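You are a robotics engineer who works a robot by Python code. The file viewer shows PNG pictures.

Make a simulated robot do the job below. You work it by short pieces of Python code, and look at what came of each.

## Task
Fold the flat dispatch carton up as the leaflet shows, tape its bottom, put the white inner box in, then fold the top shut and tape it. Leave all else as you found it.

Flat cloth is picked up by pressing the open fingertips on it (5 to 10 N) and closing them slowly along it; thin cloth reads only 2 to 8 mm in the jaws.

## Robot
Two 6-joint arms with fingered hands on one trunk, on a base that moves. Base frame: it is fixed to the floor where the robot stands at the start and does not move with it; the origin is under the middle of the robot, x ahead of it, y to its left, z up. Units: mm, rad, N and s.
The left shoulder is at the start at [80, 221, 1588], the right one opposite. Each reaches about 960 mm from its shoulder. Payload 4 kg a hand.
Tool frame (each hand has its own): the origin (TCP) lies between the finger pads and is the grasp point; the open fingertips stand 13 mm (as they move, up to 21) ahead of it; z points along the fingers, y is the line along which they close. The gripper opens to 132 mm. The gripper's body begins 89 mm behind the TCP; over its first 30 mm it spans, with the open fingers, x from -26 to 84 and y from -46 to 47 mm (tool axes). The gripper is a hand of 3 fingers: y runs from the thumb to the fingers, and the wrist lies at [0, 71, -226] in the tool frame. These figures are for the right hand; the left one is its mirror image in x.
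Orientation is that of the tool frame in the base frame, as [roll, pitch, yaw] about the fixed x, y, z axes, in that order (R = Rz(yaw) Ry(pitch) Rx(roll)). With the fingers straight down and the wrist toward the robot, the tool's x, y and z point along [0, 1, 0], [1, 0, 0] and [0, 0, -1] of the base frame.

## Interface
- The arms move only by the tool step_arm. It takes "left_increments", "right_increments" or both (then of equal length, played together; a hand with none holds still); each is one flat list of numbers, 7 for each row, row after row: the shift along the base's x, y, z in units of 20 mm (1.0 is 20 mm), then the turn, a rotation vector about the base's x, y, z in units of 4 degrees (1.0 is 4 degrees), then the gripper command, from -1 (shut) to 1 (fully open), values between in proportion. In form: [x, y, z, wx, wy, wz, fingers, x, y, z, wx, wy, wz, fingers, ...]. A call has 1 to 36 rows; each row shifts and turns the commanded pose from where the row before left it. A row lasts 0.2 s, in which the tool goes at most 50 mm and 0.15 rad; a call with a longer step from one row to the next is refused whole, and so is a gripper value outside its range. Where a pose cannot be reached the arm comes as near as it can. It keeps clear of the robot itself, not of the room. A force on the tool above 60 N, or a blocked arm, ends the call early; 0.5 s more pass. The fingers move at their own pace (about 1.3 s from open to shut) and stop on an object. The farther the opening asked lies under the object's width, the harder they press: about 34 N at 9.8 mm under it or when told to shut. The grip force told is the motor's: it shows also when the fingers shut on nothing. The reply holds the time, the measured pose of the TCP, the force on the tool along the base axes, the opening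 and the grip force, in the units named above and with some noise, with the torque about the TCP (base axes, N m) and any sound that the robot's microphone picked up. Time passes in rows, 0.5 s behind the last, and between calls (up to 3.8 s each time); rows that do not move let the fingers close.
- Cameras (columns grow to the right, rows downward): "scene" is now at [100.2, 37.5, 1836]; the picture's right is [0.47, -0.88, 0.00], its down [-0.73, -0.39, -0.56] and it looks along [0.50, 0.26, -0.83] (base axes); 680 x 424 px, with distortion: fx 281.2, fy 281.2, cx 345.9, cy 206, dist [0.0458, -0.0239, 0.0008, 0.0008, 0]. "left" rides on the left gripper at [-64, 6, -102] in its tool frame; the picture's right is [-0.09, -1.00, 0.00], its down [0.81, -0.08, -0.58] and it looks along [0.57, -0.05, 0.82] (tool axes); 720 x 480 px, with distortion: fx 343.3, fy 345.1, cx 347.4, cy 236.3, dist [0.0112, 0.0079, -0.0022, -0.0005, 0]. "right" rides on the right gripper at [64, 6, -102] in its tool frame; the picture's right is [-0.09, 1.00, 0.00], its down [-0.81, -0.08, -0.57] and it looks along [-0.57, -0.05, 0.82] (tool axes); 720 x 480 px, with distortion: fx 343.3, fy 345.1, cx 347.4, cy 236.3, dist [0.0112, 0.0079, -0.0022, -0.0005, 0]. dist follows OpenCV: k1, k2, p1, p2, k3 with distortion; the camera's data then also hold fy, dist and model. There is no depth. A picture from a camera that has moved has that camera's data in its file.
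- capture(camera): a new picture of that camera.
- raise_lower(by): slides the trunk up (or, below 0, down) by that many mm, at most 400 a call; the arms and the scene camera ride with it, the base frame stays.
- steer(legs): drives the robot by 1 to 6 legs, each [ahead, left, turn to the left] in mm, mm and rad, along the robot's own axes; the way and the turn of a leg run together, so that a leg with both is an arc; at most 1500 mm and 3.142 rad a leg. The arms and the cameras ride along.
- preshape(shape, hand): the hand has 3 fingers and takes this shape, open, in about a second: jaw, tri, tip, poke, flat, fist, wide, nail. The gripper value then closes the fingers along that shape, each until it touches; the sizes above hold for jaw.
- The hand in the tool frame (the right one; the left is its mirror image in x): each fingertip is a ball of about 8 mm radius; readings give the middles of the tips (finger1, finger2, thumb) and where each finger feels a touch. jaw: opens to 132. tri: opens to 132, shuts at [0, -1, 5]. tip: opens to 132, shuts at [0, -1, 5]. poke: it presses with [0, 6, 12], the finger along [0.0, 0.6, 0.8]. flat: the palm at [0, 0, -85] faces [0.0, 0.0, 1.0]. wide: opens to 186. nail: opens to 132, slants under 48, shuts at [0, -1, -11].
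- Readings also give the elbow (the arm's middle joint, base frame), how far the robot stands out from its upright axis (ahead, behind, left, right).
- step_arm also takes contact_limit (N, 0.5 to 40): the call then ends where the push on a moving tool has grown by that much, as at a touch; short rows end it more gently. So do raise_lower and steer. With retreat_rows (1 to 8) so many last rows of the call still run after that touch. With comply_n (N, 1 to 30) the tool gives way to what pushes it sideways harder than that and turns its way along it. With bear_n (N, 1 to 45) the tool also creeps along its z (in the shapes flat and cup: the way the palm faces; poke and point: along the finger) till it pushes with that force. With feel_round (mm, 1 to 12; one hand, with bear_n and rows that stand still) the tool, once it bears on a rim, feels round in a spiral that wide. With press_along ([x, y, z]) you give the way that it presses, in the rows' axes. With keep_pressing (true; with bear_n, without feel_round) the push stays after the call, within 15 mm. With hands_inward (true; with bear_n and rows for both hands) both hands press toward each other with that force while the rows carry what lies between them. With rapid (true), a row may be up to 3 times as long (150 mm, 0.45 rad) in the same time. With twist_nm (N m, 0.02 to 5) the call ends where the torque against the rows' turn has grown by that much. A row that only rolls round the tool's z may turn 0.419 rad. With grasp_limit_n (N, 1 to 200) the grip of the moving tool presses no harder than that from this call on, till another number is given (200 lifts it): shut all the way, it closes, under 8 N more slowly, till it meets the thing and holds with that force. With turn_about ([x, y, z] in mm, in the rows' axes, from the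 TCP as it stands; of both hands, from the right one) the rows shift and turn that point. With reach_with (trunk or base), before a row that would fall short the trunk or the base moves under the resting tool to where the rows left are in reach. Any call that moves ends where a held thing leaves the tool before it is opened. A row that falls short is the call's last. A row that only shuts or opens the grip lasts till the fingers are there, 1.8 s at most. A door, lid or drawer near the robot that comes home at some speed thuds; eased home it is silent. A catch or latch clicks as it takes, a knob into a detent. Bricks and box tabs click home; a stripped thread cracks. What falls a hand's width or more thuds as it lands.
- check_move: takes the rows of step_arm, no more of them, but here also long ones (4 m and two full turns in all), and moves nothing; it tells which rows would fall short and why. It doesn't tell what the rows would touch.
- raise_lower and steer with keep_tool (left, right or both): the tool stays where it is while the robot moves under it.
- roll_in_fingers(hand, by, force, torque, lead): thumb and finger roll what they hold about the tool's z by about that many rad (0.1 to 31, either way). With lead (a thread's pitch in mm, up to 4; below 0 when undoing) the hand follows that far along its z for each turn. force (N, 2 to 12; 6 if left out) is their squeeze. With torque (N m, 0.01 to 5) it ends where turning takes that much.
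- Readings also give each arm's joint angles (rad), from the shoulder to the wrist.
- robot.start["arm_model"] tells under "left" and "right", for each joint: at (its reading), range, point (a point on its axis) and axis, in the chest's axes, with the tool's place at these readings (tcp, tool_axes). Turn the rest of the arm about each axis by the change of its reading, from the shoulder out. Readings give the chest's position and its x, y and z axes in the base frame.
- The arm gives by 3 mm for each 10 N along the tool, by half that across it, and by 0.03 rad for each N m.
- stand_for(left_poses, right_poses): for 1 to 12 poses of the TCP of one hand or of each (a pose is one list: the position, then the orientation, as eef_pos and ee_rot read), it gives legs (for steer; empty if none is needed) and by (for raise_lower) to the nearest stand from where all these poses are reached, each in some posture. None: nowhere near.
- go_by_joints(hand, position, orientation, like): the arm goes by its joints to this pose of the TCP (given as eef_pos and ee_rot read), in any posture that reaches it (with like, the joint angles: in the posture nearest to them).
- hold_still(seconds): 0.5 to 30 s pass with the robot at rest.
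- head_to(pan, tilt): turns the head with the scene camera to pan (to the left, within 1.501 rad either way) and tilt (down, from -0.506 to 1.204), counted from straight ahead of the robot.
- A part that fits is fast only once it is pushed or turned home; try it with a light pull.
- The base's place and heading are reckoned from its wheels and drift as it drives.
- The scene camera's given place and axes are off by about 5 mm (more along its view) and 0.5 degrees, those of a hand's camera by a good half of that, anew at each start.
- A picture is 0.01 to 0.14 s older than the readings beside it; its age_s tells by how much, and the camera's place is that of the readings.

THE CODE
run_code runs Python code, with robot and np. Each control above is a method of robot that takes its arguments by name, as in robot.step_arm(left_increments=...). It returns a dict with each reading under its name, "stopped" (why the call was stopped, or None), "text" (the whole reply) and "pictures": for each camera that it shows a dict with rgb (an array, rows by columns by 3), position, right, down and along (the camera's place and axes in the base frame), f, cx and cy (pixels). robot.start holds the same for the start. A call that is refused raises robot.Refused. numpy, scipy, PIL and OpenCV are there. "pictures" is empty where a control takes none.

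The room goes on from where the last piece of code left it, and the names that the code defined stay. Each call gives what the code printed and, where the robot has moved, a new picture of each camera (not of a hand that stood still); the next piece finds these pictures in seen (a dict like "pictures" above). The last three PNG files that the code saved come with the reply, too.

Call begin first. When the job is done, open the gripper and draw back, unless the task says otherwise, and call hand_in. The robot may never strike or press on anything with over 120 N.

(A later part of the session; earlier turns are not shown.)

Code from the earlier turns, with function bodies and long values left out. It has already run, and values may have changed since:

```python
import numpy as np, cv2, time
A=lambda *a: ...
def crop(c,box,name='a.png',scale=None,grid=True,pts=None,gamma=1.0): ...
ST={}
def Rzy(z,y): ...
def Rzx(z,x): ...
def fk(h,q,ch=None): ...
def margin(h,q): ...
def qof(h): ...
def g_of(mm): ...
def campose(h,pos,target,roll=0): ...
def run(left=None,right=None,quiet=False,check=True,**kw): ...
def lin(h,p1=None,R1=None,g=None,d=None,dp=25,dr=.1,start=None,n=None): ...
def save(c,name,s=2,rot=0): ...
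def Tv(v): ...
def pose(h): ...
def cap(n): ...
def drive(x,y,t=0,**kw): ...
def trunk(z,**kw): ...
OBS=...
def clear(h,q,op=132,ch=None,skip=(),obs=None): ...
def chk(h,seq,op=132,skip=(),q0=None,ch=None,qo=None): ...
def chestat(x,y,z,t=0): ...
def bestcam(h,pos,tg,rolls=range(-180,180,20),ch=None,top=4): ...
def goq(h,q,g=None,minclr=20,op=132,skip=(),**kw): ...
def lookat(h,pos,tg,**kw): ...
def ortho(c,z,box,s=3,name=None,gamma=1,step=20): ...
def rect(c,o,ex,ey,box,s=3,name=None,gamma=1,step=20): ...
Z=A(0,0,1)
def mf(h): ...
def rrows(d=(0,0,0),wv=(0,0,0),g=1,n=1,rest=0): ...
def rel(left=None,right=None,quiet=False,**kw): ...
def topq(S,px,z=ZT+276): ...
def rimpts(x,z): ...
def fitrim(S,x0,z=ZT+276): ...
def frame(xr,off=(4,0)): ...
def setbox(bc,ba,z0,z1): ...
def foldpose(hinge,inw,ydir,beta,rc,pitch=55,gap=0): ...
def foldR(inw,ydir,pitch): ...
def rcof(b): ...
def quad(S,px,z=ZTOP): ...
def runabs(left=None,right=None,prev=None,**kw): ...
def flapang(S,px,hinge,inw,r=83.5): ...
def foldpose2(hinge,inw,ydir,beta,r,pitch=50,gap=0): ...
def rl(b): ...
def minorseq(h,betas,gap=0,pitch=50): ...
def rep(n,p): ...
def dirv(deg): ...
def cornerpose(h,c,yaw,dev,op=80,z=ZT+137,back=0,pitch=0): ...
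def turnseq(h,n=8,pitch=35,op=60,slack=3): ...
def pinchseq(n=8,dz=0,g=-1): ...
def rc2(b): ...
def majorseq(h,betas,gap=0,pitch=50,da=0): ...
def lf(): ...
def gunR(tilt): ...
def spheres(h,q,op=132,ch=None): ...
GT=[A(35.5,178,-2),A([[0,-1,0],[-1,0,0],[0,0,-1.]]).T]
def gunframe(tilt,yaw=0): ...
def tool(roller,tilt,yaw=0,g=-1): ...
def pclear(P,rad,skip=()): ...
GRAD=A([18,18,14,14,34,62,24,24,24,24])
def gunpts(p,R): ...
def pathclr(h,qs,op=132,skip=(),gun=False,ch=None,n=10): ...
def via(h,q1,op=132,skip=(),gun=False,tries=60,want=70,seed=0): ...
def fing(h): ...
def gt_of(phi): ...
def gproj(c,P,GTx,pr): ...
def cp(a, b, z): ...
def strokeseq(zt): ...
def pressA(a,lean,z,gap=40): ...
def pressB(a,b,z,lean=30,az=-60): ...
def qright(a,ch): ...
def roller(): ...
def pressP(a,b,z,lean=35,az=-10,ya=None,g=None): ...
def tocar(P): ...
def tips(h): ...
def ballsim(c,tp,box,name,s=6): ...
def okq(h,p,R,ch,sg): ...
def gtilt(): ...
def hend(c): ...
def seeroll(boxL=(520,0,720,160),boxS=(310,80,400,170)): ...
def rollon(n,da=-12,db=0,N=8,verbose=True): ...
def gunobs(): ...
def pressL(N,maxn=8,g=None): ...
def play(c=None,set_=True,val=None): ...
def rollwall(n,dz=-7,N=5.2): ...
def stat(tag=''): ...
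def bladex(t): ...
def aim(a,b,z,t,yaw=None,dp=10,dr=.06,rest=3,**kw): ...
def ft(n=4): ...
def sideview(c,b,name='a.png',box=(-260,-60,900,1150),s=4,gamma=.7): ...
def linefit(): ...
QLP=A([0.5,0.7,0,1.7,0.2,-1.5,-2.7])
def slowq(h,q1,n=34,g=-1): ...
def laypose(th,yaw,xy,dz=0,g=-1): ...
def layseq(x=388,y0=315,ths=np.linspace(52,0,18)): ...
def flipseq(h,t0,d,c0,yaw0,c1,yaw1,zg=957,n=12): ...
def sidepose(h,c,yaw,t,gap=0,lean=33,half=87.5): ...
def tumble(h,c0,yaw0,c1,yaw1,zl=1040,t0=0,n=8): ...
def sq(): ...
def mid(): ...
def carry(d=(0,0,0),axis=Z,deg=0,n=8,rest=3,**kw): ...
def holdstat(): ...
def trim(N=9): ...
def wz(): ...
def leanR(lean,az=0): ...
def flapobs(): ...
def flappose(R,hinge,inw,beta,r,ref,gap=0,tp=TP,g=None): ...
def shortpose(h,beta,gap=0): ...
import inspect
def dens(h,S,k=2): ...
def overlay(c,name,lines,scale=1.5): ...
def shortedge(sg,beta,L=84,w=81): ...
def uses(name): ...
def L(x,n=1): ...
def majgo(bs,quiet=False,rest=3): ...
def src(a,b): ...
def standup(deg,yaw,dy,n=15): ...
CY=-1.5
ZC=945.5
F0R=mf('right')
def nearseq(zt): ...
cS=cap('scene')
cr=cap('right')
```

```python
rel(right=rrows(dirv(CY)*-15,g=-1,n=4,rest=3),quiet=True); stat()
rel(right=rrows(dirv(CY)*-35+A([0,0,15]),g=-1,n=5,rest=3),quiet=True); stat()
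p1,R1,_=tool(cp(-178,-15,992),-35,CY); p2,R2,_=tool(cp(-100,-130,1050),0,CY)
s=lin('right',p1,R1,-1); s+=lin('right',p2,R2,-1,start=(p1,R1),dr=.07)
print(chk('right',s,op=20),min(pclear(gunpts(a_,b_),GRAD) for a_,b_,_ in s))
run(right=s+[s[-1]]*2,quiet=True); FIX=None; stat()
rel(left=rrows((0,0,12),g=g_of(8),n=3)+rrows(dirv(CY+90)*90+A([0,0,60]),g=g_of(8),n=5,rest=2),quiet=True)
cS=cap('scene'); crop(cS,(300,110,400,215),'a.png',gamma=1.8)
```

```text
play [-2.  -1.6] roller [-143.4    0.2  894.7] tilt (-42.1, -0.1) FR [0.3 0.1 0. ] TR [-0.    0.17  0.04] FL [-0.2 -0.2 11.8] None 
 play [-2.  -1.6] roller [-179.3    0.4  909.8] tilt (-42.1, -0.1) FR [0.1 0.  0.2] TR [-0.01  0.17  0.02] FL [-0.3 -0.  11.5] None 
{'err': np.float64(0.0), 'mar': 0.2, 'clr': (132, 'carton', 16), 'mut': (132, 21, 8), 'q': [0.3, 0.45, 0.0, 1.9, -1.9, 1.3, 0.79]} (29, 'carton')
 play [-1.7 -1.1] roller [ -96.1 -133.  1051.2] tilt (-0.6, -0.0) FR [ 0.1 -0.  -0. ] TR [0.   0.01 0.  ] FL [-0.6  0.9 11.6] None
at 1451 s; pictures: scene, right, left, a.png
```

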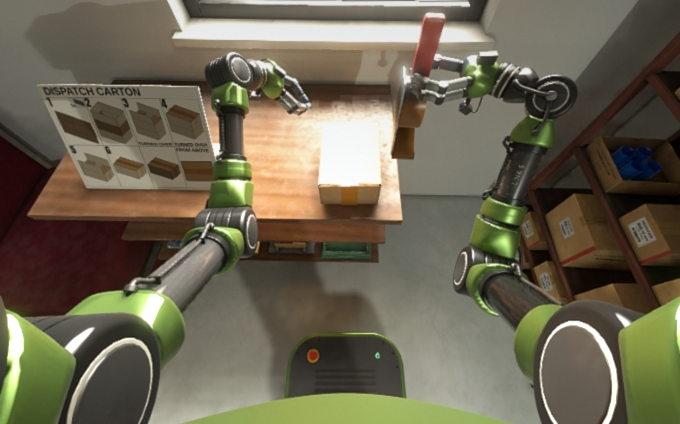

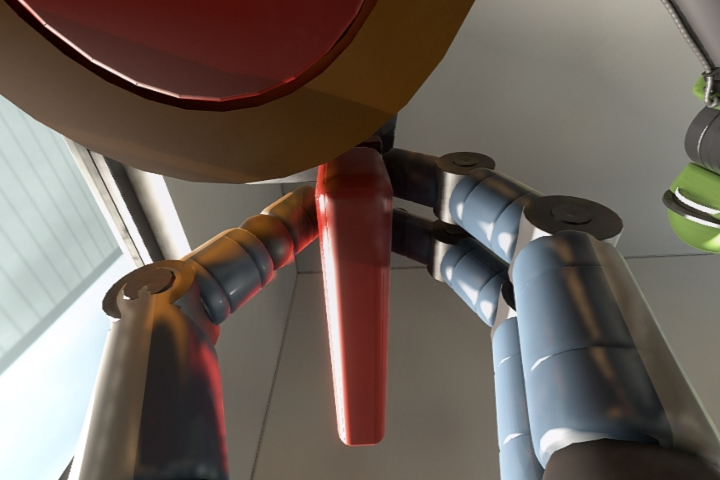

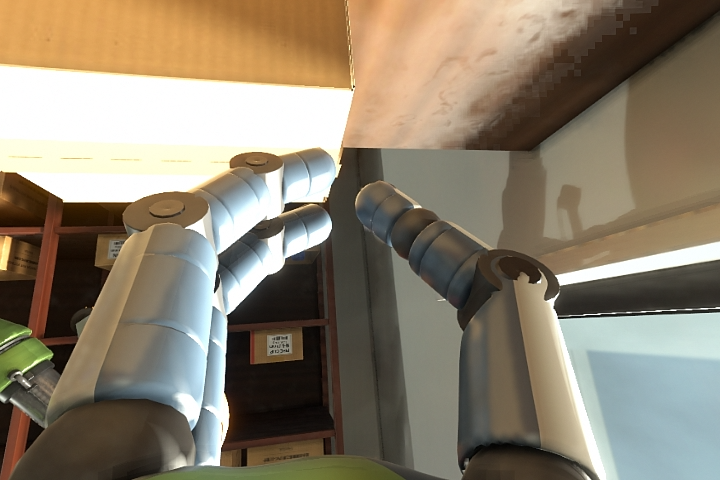

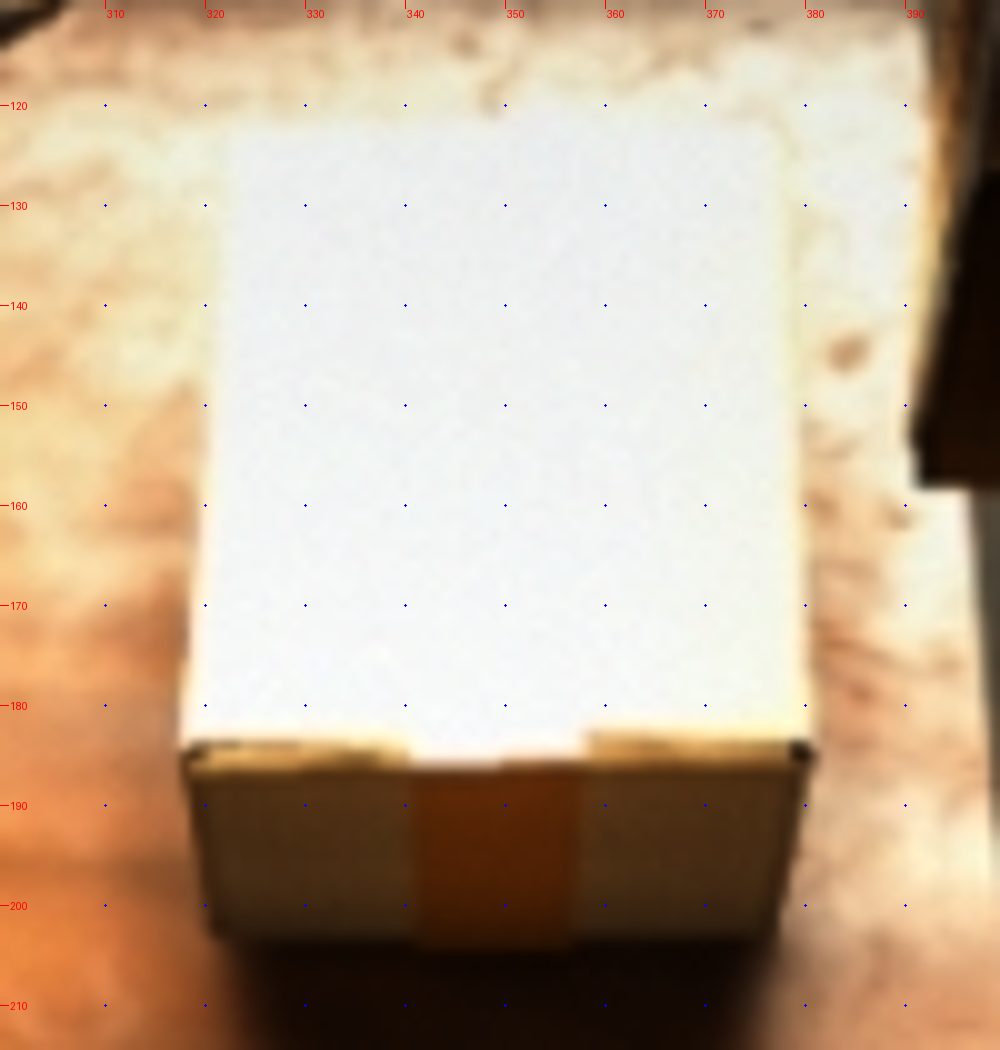

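```python
gunobs()
trunk(1430,keep_tool='right')
zt=dirv(-90)*np.sin(np.radians(25))-Z*np.cos(np.radians(25))
res=[]
for lean in (35,45,55,65):
  for yb in (150,170,190,210):
    zt=dirv(-90)*np.sin(np.radians(lean))-Z*np.cos(np.radians(lean)); 
    Rv=Rzy(zt,dirv(180)); pv=A([180,yb,1130.])
    q=okq('left',pv,Rv,None,-1)
    cam=pv+Rv@A([-64,6,-102]); al=Rv@A([.57,-.05,.82]); dn=Rv@A([.81,-.08,-.58]); d=cp(0,0,ZC)-cam
    print(lean,yb,None if q is None else (round(margin('left',q),2),clear('left',q,132)[:2]),round(236+345*(d@dn)/(d@al)))
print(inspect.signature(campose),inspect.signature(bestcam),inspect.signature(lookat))
```

```text
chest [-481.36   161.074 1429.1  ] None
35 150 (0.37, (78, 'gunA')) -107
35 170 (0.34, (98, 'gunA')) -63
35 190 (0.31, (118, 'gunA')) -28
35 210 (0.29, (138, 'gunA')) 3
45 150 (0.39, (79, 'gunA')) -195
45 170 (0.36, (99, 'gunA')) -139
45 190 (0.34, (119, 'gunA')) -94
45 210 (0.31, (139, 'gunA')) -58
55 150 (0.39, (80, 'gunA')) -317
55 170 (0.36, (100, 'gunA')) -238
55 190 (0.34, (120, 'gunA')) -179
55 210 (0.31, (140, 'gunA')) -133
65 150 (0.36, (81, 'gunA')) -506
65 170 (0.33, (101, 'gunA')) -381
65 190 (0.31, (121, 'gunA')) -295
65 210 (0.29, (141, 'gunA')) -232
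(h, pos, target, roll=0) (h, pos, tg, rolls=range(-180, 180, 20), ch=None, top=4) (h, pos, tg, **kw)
at 1453 s; pictures: scene, left
```

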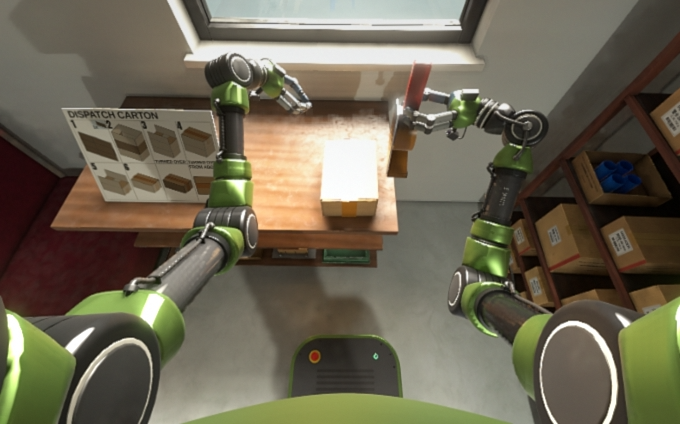

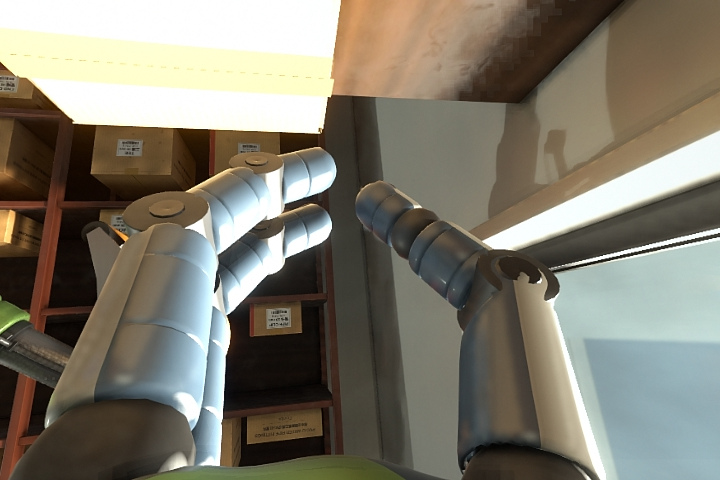

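```python
ok=[]
for lean,fw in ((0,10),(5,15),(10,10),(10,20),(0,20)):
    zt=dirv(-90)*np.sin(np.radians(lean))+dirv(0)*np.sin(np.radians(fw))-Z; zt/=np.linalg.norm(zt)
    Rv=Rzy(zt,dirv(180)); pv=A([150,250,1090.])
    q=okq('left',pv,Rv,None,-1)
    print(lean,fw,None if q is None else (round(margin('left',q),2),clear('left',q,132)[:2]))
    if q is not None and margin('left',q)>.1: ok.append((pv,Rv))
pv,Rv=ok[0]
s=lin('left',pv,Rv,1); print(chk('left',s,op=132))
run(left=s+[s[-1]]*2,quiet=True)
cL=cap('left'); crop(cL,(100,0,620,400),'a.png',gamma=2.0)
```

```text
0 10 (0.07, (118, 'carton'))
5 15 (0.11, (113, 'carton'))
10 10 (0.13, (118, 'carton'))
10 20 (0.16, (107, 'carton'))
0 20 (0.1, (107, 'carton'))
{'err': np.float64(0.0), 'mar': 0.11, 'clr': (113, 'carton', 4), 'mut': (187, 19, 4), 'q': [-0.25, 0.35, 0.0, 1.95, -0.16, -1.36, -2.89]}
at 1455 s; pictures: scene, left, a.png
```

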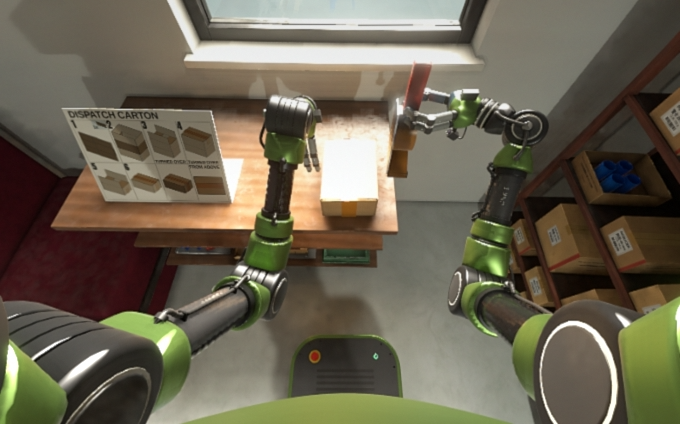

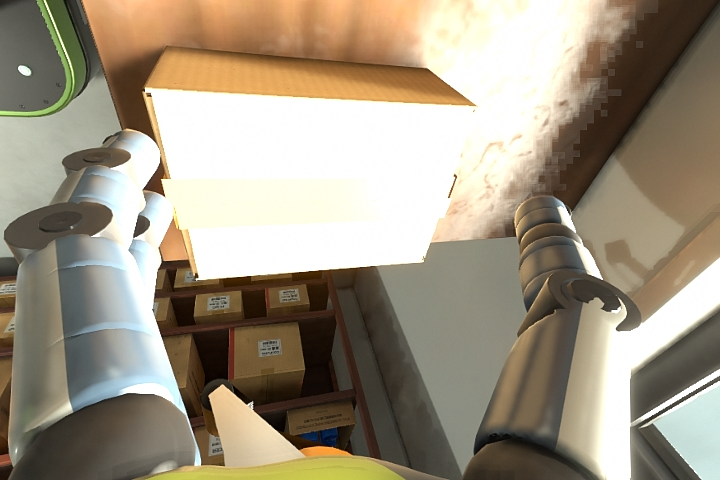

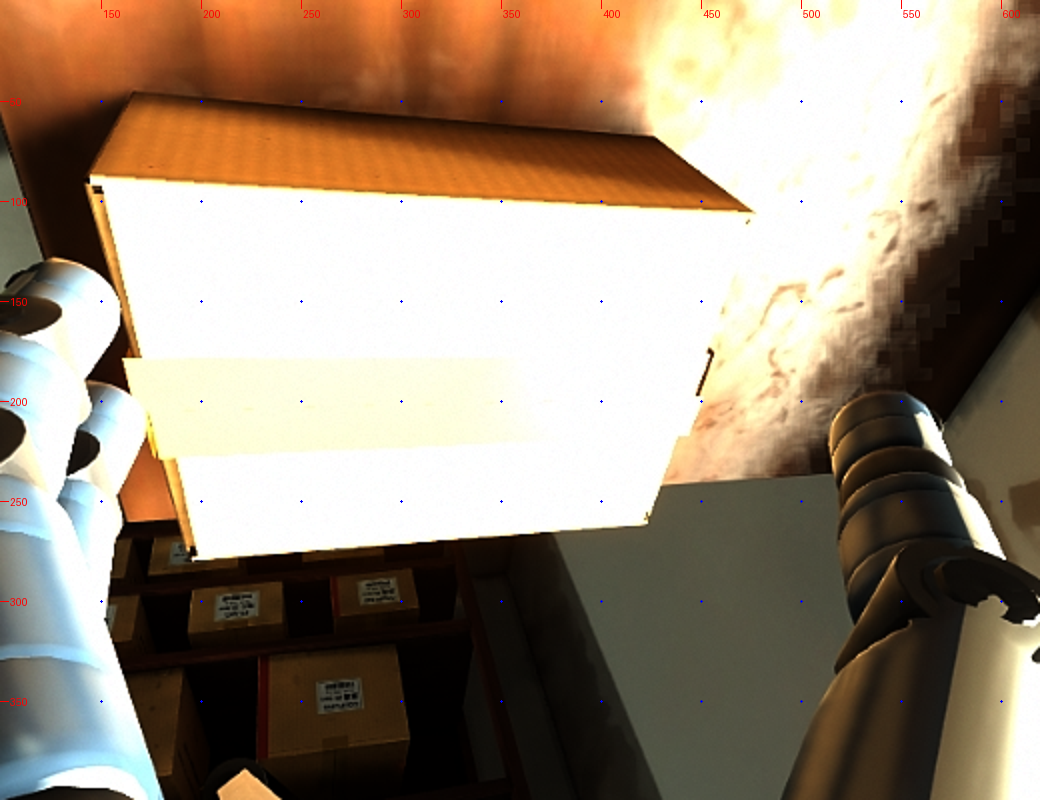

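```python
OBS.pop('gunA'); OBS.pop('gunB')
trunk(1560)
pc=pathclr('left',[qof('left'),QLP]); print(pc)
goq('left',QLP,g=1)
qA=A([0.088,0.453,0.,1.562,-1.967,1.088,0.491]); qB=A([0.087,0.453,0.,1.562,1.175,-1.088,-2.651])
qM1=A([0.088,0.453,0.,1.562,-0.5,0.3,-0.98]); qM2=A([0.088,0.453,0.,1.562,-0.5,-0.3,-0.98])
print(pathclr('right',[qof('right'),qA],op=20,gun=True),pathclr('right',[qA,qM1,qM2,qB],op=20,gun=True))
for q in (qA,(qA+qM1)/2,qM1,qM2,(qM2+qB)/2,qB):
    G=fk('right',q)[1]@GT[1].T; print(G[2].round(2))
slowq('right',qA,12); stat()
```

```text
chest [-481.967  160.02  1562.6  ] None
(175, 'other')
{'err': np.float64(0.0), 'mar': 0.13, 'clr': (191, 'leaflet', 8), 'mut': (208, 19, 4), 'q': [0.5, 0.7, 0.0, 1.7, 0.2, -1.5, -2.7]}
t 1460.2 stopped None
  left [194.1, 614.2, 1336.9] z [0.37, -0.28, -0.88] y [-0.75, -0.65, -0.11] F [-0.0, -0.3, 0.3] T [0.0, -0.02, 0.01] open 130.5 ff 0.0 q [0.5, 0.69, 0.0, 1.73, 0.19, -1.52, -2.7]
  + right_touch [[11.7, 10.8, 3.9], [-11.2, 8.6, 3.8], [0.6, -12.5, 2.9]]
(174, 'carton') (166, 'carton')
[-0.01  1.    0.09]
[ 0.52  0.81 -0.28]
[ 0.41  0.74 -0.52]
[ 0.    0.96 -0.27]
[-0.2   0.98  0.08]
[-0.01  1.    0.09]
t 1463.9 stopped None
  right [182.5, 117.2, 1321.4] z [-0.0, 0.99, -0.14] y [-1.0, -0.0, 0.0] F [0.2, -0.6, -3.5] T [0.03, 0.06, -0.03] open 20.2 ff 34.1 q [0.09, 0.44, 0.0, 1.59, -1.97, 1.09, 0.49]
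  + left_mean force [-0.07, -0.02, -0.05]
  + right_mean force [0.02, 0.18, -4.3]
  + right_touch [[12.3, 11.0, 4.1], [-10.3, 10.0, 4.1], [0.7, -12.0, 2.8]]
 play [-2.7 -1.3] roller [ -35.6  -51.  1139.7] tilt (0.6, 4.5) FR [ 0.1  0.2 -0.1] TR [ 0.01 -0.   -0.02] FL [-0.1  0.  -0. ] None
at 1464 s; pictures: scene, right, left
```

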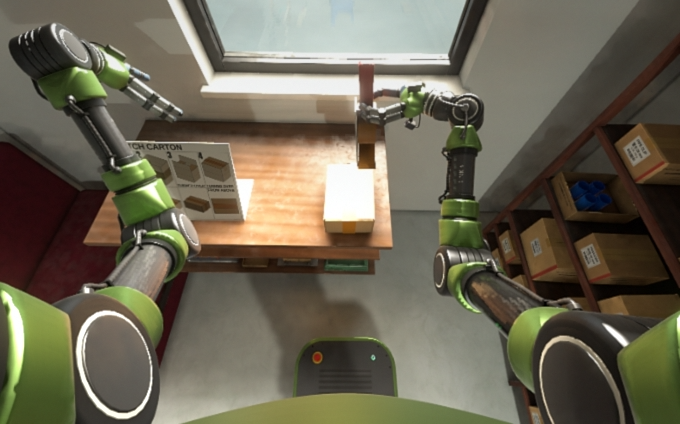

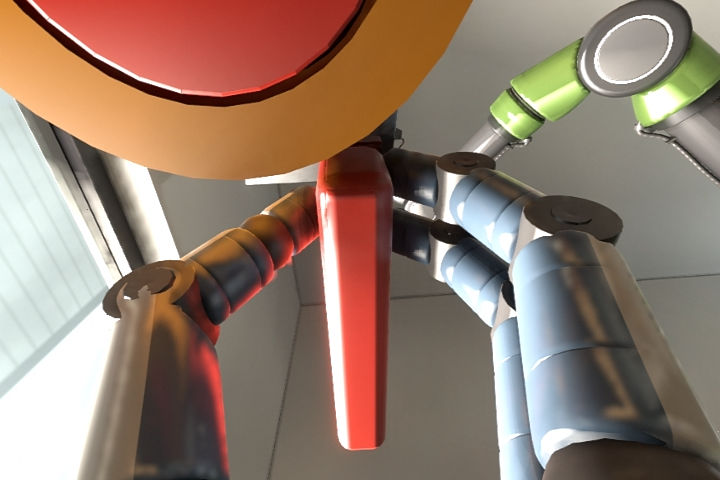

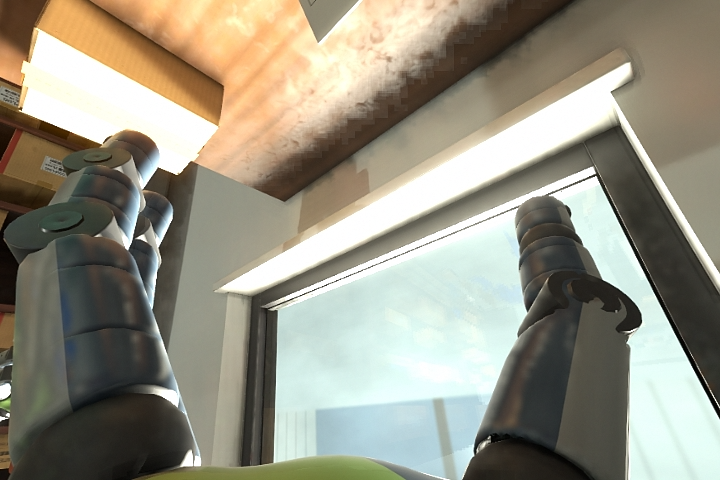

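```python
qM1=A([0.088,0.453,0.,1.562,-0.3,0.22,-1.18]); qM2=A([0.088,0.453,0.,1.562,-0.3,-0.22,-1.18])
slowq('right',qM1,17)
qM2=qof('right').copy(); qM2[5]=-0.25; qM2[3]=1.562
slowq('right',qM2,5)
if qof('right')[5]<-0.1: slowq('right',qB,16)
stat()
```

```text
t 1468.5 stopped None
  right [284.5, -17.1, 1489.2] z [0.59, 0.64, 0.49] y [-0.54, 0.76, -0.36] F [-0.8, -0.2, -4.0] T [0.03, 0.22, 0.0] open 20.1 ff 34.6 q [0.1, 0.44, 0.0, 1.59, -0.38, 0.21, -1.09]
  + left_mean force [-0.05, -0.19, -0.23]
  + right_mean force [0.19, 0.0, -4.18]
  + right_touch [[11.6, 11.2, 4.3], [-10.7, 9.9, 4.1], [0.4, -12.1, 2.6]]
t 1470.2 stopped None
  right [336.3, -65.3, 1403.7] z [0.84, 0.48, 0.24] y [-0.49, 0.87, -0.03] F [0.7, 0.2, -3.7] T [0.03, 0.09, 0.01] open 20.1 ff 34.1 q [0.1, 0.43, 0.0, 1.58, -0.39, -0.25, -1.08]
  + left_mean force [-0.31, -0.15, -0.29]
  + right_mean force [-0.05, -0.33, -4.56]
  + right_touch [[11.9, 10.6, 3.9], [-11.0, 10.4, 4.3], [0.4, -11.8, 2.7]]
t 1474.5 stopped None
  right [184.8, 118.4, 1319.2] z [-0.01, 0.99, -0.13] y [-1.0, -0.01, 0.0] F [0.2, 0.0, -4.6] T [0.04, 0.05, 0.03] open 19.9 ff 33.7 q [0.09, 0.44, 0.0, 1.57, 1.18, -1.09, -2.66]
  + left_mean force [-0.02, 0.23, 0.07]
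  + right_mean force [-0.15, -0.12, -3.97]
  + right_touch [[12.2, 10.1, 5.3], [-11.2, 8.6, 3.7], [0.2, -11.7, 2.9]]
 play [-2.9 -1.1] roller [ -32.5  -47.8 1137.1] tilt (0.4, 3.7) FR [-0.1  0.   0.2] TR [ 0.02 -0.02  0.04] FL [0.1 0.2 0.1] None
at 1474 s; pictures: scene
```

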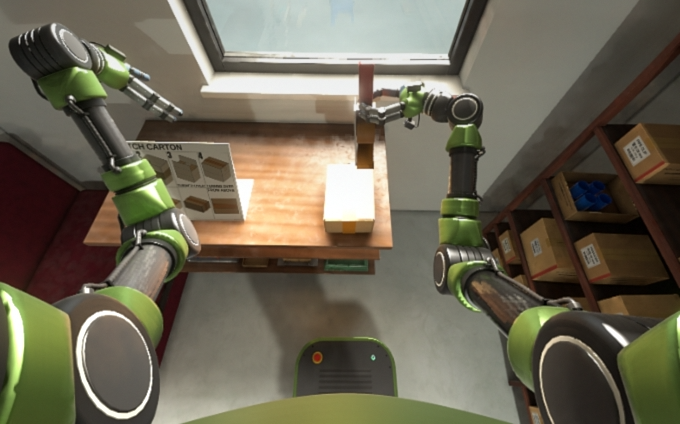

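```python
for s_ in np.linspace(0,1,5):
    c_=chestat(-487+s_*245,160+s_*267,1562); p_,R_=fk('right',qof('right'),c_)[:2]
    print(clear('left',qof('left'),132,c_)[:2],clear('right',qof('right'),20,c_)[:2],pclear(gunpts(p_,R_),GRAD))
drive(-244,425)
up=laypose(62,-12,(388,335),140)
s1=lin('right',up[0],up[1],-1,dp=15,dr=.06); print(chk('right',s1,op=20),min(pclear(gunpts(a_,b_),GRAD) for a_,b_,_ in s1))
run(right=s1+[s1[-1]]*2,quiet=True)
trunk(1445); stat()
```

```text
(230, 'leaflet') (316, 'carton') (174, 'carton')
(216, 'leaflet') (302, 'carton') (174, 'carton')
(208, 'leaflet') (262, 'carton') (175, 'carton')
(195, 'wall') (212, 'wall') (184, 'carton')
(134, 'wall') (151, 'wall') (126, 'wall')
base (array([-237.485,  427.763]), 0.0010000000000000009) None
{'err': np.float64(0.0), 'mar': 0.32, 'clr': (142, 'wall', 10), 'mut': (368, 28, 28), 'q': [-0.06, 0.33, 0.0, 1.52, 0.64, -0.86, -2.63]} (55, 'sill')
chest [-237.21   431.076 1447.6  ] None
(readout rejected)  play [-2.9 -1.1] roller [204.6 189.9 885.1] tilt (5.6, 27.9) FR [ 0.6  0.1 -0.3] TR [ 0.12 -0.01  0.02] FL [ 0.3 -0.  -0.2] None
at 1482 s; pictures: scene, right, left
```

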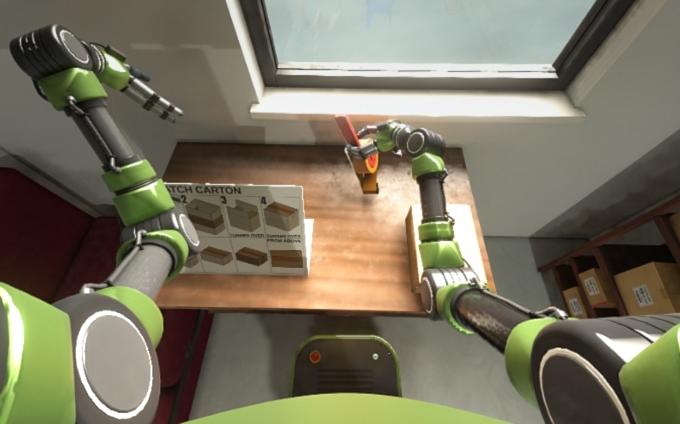

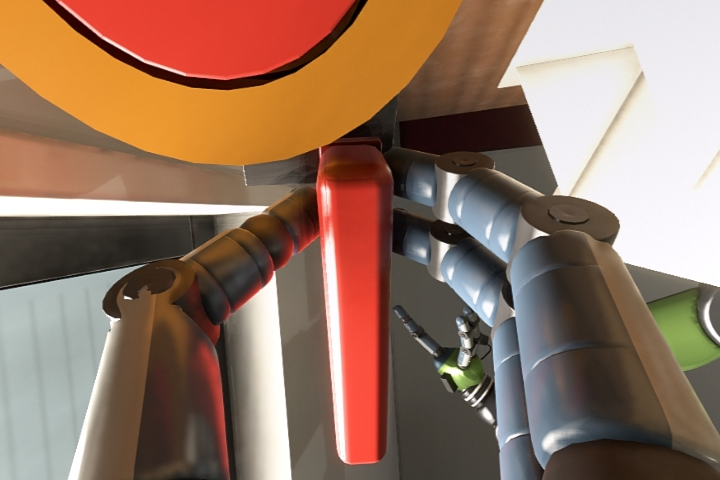

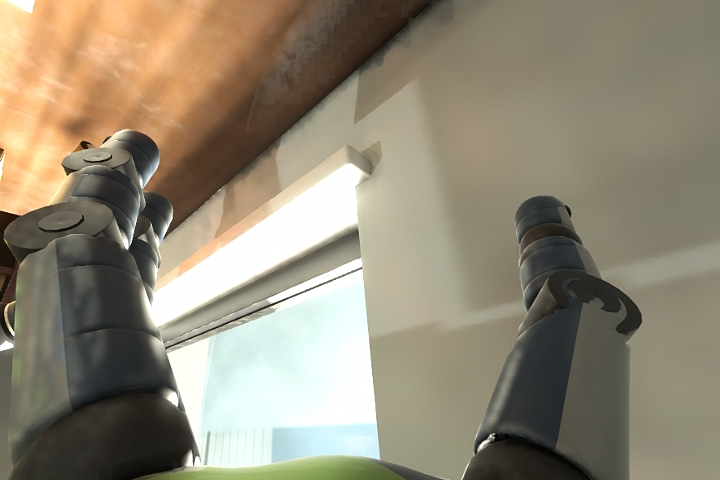

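```python
play(val=[-6.5,-.8])
def layseq(x=388,y0=315,ths=np.linspace(52,0,18)):
    out=[]
    for th in ths:
        p_,R_,g_=laypose(th,-11*th/56,(x,y0+20*th/56),3*th/56)
        if th<7.5: R_=laypose(7.5,-11*th/56,(x,y0))[1]
        out.append((p_,R_,g_))
    return out
s2=layseq(ths=[62,58,55]); s2[0]=laypose(62,-12,(388,335),12)
run(right=s2+[s2[-1]]*3,quiet=True); print((mf('right')-F0R).round(1),Tv(ST['right_ft_torque']),ST.pop('heard',''))
s3=layseq(); print(chk('right',s3,op=20,skip=('table',)),s3[-1][0])
run(right=s3[:9]+[s3[8]]*3,quiet=True); print((mf('right')-F0R).round(1),Tv(ST['right_ft_torque']),ST.pop('heard',''))
s3[-1]=(s3[-1][0]+A([0,0,2]),s3[-1][1],-1)
run(right=s3[9:]+[s3[-1]]*3); print((mf('right')-F0R).round(1),ST.pop('heard',''))
```

```text
[ 0.3 -0.   0. ] [ 0.142  0.065 -0.01 ] 
{'err': np.float64(0.0), 'mar': 0.42, 'clr': (47, 'leaflet', 26), 'mut': (276, 0, 19), 'q': [-0.51, 0.66, 0.0, 0.79, -0.43, -0.86, -2.45]} [426.88  498.191 865.99 ]
[0.3 0.4 1. ] [ 0.123  0.157 -0.02 ] 
t 1489.4 stopped None
  right [427.2, 496.7, 868.0] z [-0.0, 0.0, -1.0] y [-1.0, 0.0, 0.0] F [0.1, 1.0, -2.3] T [-0.15, 0.18, -0.06] open 19.7 ff 34.5 q [-0.5, 0.63, 0.0, 0.84, -0.41, -0.88, -2.47]
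  + left_mean force [-0.06, 0.15, -0.15]
  + right_mean force [-0.19, 0.59, -1.82]
  + right_touch [[12.2, 9.7, 3.1], [-10.5, 8.7, 4.3], [-0.3, -13.1, 2.5]]
[0.1 0.7 2.4]
at 1489 s; pictures: scene, right
```

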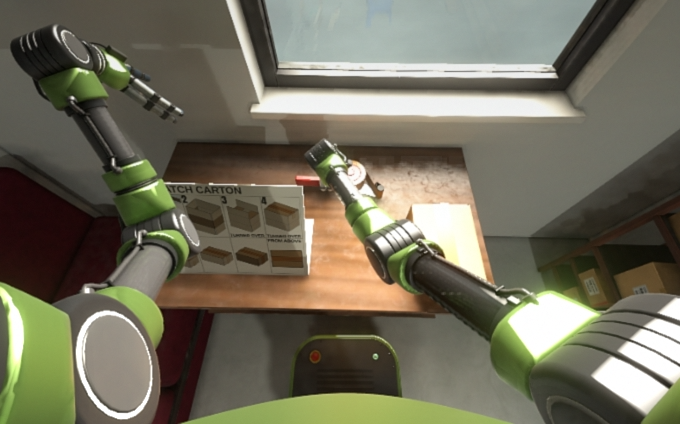

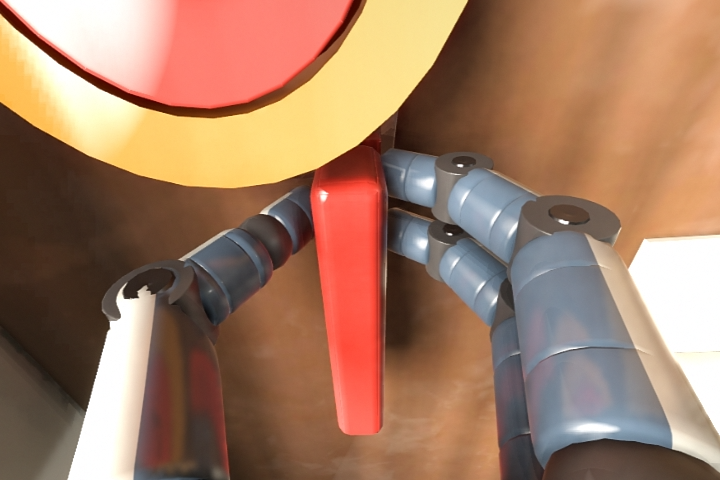

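```python
for i in range(4):
    rel(right=rrows((0,0,-1.5),g=-1,n=1,rest=3),quiet=True); f=(mf('right')-F0R); print(f.round(1))
    if f[2]>3.8: break
rel(right=rrows(g=g_of(30),n=1,rest=2)+rrows(g=g_of(55),n=1,rest=2)); PGUN=pose('right'); print(ST.pop('heard',''))
rel(right=rrows((0,-10,110),g=g_of(55),n=6,rest=2))
OBS['gun']=((445,460,860),(65,150,32),np.eye(3))
cB=cap('right'); ortho(cB,885,(370,520,380,640),4,'b.png',gamma=.8)
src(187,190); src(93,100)
```

```text
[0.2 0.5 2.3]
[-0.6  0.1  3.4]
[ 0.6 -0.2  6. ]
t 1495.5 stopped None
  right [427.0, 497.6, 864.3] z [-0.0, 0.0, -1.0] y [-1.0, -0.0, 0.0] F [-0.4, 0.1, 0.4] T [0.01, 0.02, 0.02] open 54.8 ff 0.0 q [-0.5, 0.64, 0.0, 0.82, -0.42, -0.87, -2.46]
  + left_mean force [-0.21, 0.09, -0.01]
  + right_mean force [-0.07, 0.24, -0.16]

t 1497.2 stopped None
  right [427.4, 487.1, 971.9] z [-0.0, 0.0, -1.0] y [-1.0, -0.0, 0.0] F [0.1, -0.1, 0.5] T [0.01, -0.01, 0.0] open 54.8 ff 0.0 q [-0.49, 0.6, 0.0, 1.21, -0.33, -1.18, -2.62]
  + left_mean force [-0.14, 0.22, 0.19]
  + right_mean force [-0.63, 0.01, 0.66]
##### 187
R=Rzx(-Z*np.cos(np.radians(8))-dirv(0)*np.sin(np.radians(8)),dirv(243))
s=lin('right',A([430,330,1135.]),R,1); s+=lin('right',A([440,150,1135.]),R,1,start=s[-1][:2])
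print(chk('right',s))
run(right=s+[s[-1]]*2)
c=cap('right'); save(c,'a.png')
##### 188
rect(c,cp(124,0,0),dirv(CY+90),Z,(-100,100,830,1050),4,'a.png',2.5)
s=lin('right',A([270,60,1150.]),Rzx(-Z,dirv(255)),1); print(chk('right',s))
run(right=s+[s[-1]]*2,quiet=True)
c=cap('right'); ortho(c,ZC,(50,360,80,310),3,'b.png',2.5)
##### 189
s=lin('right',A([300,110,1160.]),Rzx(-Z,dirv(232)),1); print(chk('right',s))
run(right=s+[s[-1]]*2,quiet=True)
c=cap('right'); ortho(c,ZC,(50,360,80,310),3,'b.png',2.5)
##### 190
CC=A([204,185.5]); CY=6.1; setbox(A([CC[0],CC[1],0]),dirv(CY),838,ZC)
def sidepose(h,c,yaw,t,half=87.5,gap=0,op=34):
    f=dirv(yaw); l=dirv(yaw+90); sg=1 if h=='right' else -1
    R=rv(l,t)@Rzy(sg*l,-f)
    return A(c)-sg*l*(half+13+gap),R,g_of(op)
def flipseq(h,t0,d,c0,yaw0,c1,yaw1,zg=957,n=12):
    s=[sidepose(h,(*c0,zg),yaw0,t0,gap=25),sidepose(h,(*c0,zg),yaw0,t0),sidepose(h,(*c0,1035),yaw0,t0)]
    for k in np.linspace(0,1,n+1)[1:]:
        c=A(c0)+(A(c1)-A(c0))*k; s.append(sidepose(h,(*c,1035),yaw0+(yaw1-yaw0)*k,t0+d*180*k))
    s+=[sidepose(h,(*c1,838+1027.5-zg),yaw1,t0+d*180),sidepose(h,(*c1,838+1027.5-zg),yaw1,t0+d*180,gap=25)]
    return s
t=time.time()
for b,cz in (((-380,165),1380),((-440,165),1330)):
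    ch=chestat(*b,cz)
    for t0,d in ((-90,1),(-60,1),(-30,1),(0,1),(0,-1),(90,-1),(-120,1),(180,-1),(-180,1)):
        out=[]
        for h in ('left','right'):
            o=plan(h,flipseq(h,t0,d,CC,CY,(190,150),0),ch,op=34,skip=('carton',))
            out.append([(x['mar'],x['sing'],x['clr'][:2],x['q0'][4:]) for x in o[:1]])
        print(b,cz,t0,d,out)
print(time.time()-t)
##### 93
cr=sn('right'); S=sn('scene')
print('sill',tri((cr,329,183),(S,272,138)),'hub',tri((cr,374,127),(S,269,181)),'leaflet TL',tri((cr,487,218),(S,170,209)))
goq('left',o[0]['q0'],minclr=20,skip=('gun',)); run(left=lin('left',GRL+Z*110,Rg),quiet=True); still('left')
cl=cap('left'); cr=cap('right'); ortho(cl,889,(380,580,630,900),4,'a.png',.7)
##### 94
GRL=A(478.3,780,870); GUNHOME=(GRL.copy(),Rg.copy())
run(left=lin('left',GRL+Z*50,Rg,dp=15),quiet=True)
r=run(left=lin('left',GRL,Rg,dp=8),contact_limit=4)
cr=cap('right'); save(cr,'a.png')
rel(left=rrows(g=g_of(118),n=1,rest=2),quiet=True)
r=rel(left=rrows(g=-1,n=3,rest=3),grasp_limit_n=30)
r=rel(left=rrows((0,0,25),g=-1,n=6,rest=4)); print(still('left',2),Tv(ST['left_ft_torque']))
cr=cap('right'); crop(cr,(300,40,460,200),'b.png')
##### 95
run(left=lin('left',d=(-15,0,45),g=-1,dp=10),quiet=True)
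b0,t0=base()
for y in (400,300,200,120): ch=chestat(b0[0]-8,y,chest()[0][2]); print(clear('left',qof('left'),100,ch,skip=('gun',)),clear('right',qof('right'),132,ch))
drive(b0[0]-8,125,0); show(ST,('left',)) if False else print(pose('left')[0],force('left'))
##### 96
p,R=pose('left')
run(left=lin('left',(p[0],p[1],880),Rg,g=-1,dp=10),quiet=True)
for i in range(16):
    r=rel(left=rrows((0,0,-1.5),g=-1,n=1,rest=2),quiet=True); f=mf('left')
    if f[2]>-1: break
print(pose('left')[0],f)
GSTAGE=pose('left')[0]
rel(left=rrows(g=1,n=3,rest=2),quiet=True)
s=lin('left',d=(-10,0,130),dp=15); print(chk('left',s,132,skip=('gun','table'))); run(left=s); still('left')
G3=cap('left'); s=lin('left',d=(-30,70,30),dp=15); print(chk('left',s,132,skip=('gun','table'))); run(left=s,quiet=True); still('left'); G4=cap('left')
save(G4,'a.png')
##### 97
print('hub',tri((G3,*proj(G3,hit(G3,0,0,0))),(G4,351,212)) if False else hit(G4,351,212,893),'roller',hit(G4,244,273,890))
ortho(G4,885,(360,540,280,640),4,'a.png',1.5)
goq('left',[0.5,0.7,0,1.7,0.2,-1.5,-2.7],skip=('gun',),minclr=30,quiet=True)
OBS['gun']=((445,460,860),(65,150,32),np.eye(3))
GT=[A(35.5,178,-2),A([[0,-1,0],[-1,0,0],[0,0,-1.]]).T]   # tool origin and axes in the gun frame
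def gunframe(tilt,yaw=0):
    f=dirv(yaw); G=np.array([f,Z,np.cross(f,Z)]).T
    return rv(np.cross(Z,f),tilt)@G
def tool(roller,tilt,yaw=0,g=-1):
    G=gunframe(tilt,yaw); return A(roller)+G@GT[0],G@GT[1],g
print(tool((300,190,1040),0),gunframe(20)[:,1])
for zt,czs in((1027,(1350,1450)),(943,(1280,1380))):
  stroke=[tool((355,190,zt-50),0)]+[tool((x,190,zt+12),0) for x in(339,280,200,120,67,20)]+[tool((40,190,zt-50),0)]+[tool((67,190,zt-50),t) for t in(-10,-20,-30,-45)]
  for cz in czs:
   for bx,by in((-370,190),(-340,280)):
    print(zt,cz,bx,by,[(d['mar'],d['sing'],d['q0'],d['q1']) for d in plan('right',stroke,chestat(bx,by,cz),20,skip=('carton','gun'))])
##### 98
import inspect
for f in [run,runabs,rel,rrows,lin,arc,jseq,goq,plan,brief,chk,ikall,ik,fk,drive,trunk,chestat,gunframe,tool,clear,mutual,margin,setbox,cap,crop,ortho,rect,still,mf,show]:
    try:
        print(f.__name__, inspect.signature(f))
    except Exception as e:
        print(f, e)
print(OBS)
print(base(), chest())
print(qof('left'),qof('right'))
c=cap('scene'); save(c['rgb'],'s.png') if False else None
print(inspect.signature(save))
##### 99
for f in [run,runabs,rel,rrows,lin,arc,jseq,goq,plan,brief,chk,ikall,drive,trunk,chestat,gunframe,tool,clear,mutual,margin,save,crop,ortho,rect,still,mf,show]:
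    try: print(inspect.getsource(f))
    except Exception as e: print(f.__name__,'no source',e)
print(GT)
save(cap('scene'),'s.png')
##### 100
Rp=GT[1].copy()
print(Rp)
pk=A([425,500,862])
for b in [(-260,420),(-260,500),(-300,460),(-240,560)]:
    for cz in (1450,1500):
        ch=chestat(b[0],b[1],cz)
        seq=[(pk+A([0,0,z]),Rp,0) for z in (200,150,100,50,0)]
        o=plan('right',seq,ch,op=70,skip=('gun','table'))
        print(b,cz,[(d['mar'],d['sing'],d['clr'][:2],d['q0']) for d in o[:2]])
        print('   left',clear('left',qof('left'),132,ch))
at 1497 s; pictures: scene, right, b.png
```

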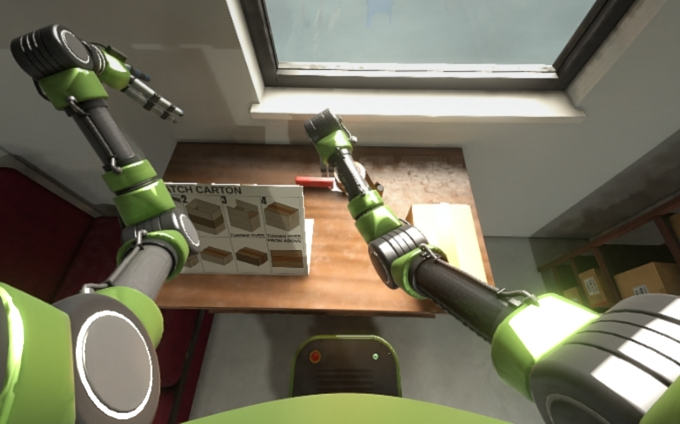

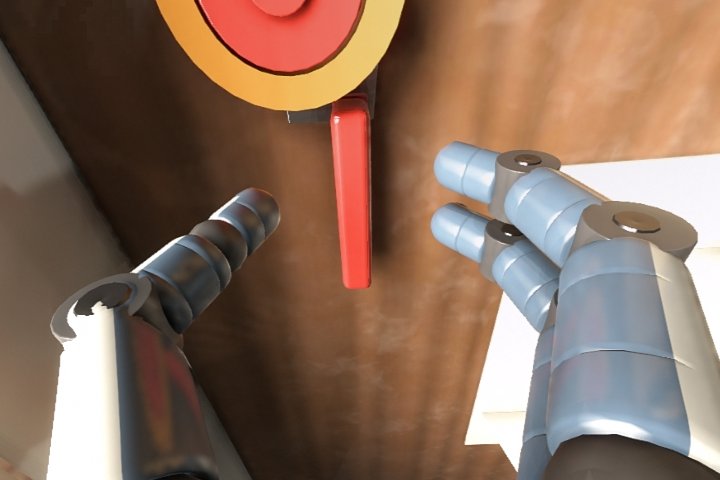

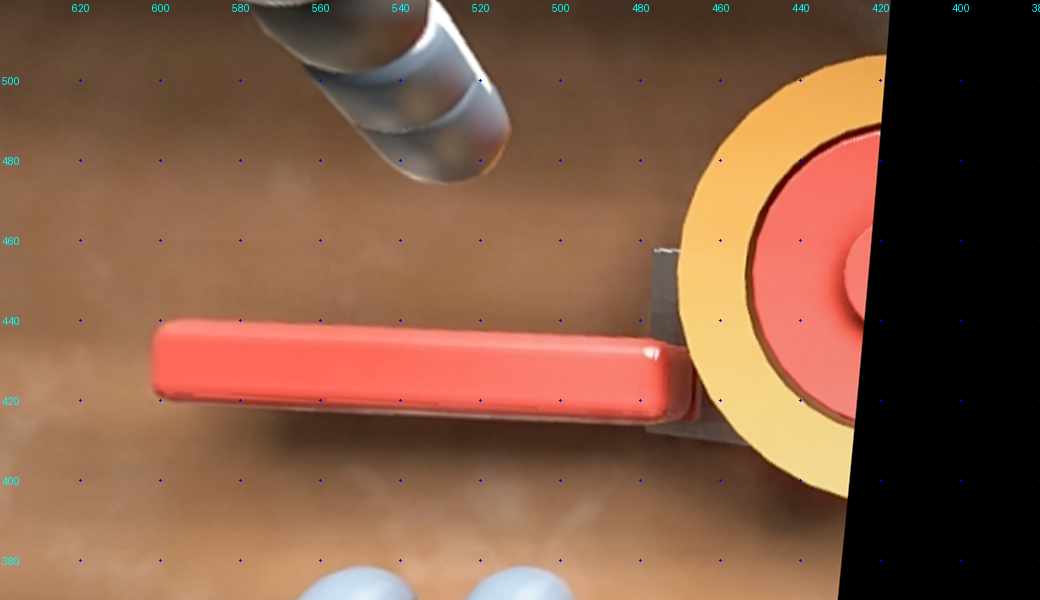

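```python
rel(right=rrows((0,-40,100),g=1,n=5),quiet=True)
Rk=Rzx(-Z*np.cos(np.radians(8))-dirv(0)*np.sin(np.radians(8)),dirv(243))
s=lin('right',A([430,330,1070.]),Rk,1); s+=lin('right',A([420,115,1060.]),Rk,1,start=s[-1][:2])
print(chk('right',s))
run(right=s+[s[-1]]*2)
c=cap('right'); save(c,'a.png')
rect(c,cp(122,0,0),dirv(CY+90),Z,(-110,110,825,965),5,'b.png',2.0)
```

```text
{'err': np.float64(0.0), 'mar': 0.13, 'clr': (57, 'sill', 8), 'mut': (326, 28, 29), 'q': [0.11, 0.58, 0.0, 1.52, -0.24, -1.56, -2.87]}
t 1502.1 stopped None
  right [418.6, 114.8, 1057.4] z [-0.13, -0.0, -0.99] y [-0.89, 0.45, 0.12] F [0.0, -0.5, 0.0] T [-0.01, 0.03, -0.02] open 131.3 ff 0.1 q [0.12, 0.56, 0.0, 1.54, -0.24, -1.56, -2.88]
  + left_mean force [0.51, -0.15, -0.01]
  + right_mean force [0.02, -0.11, 0.09]
at 1502 s; pictures: scene, right, a.png, b.png
```

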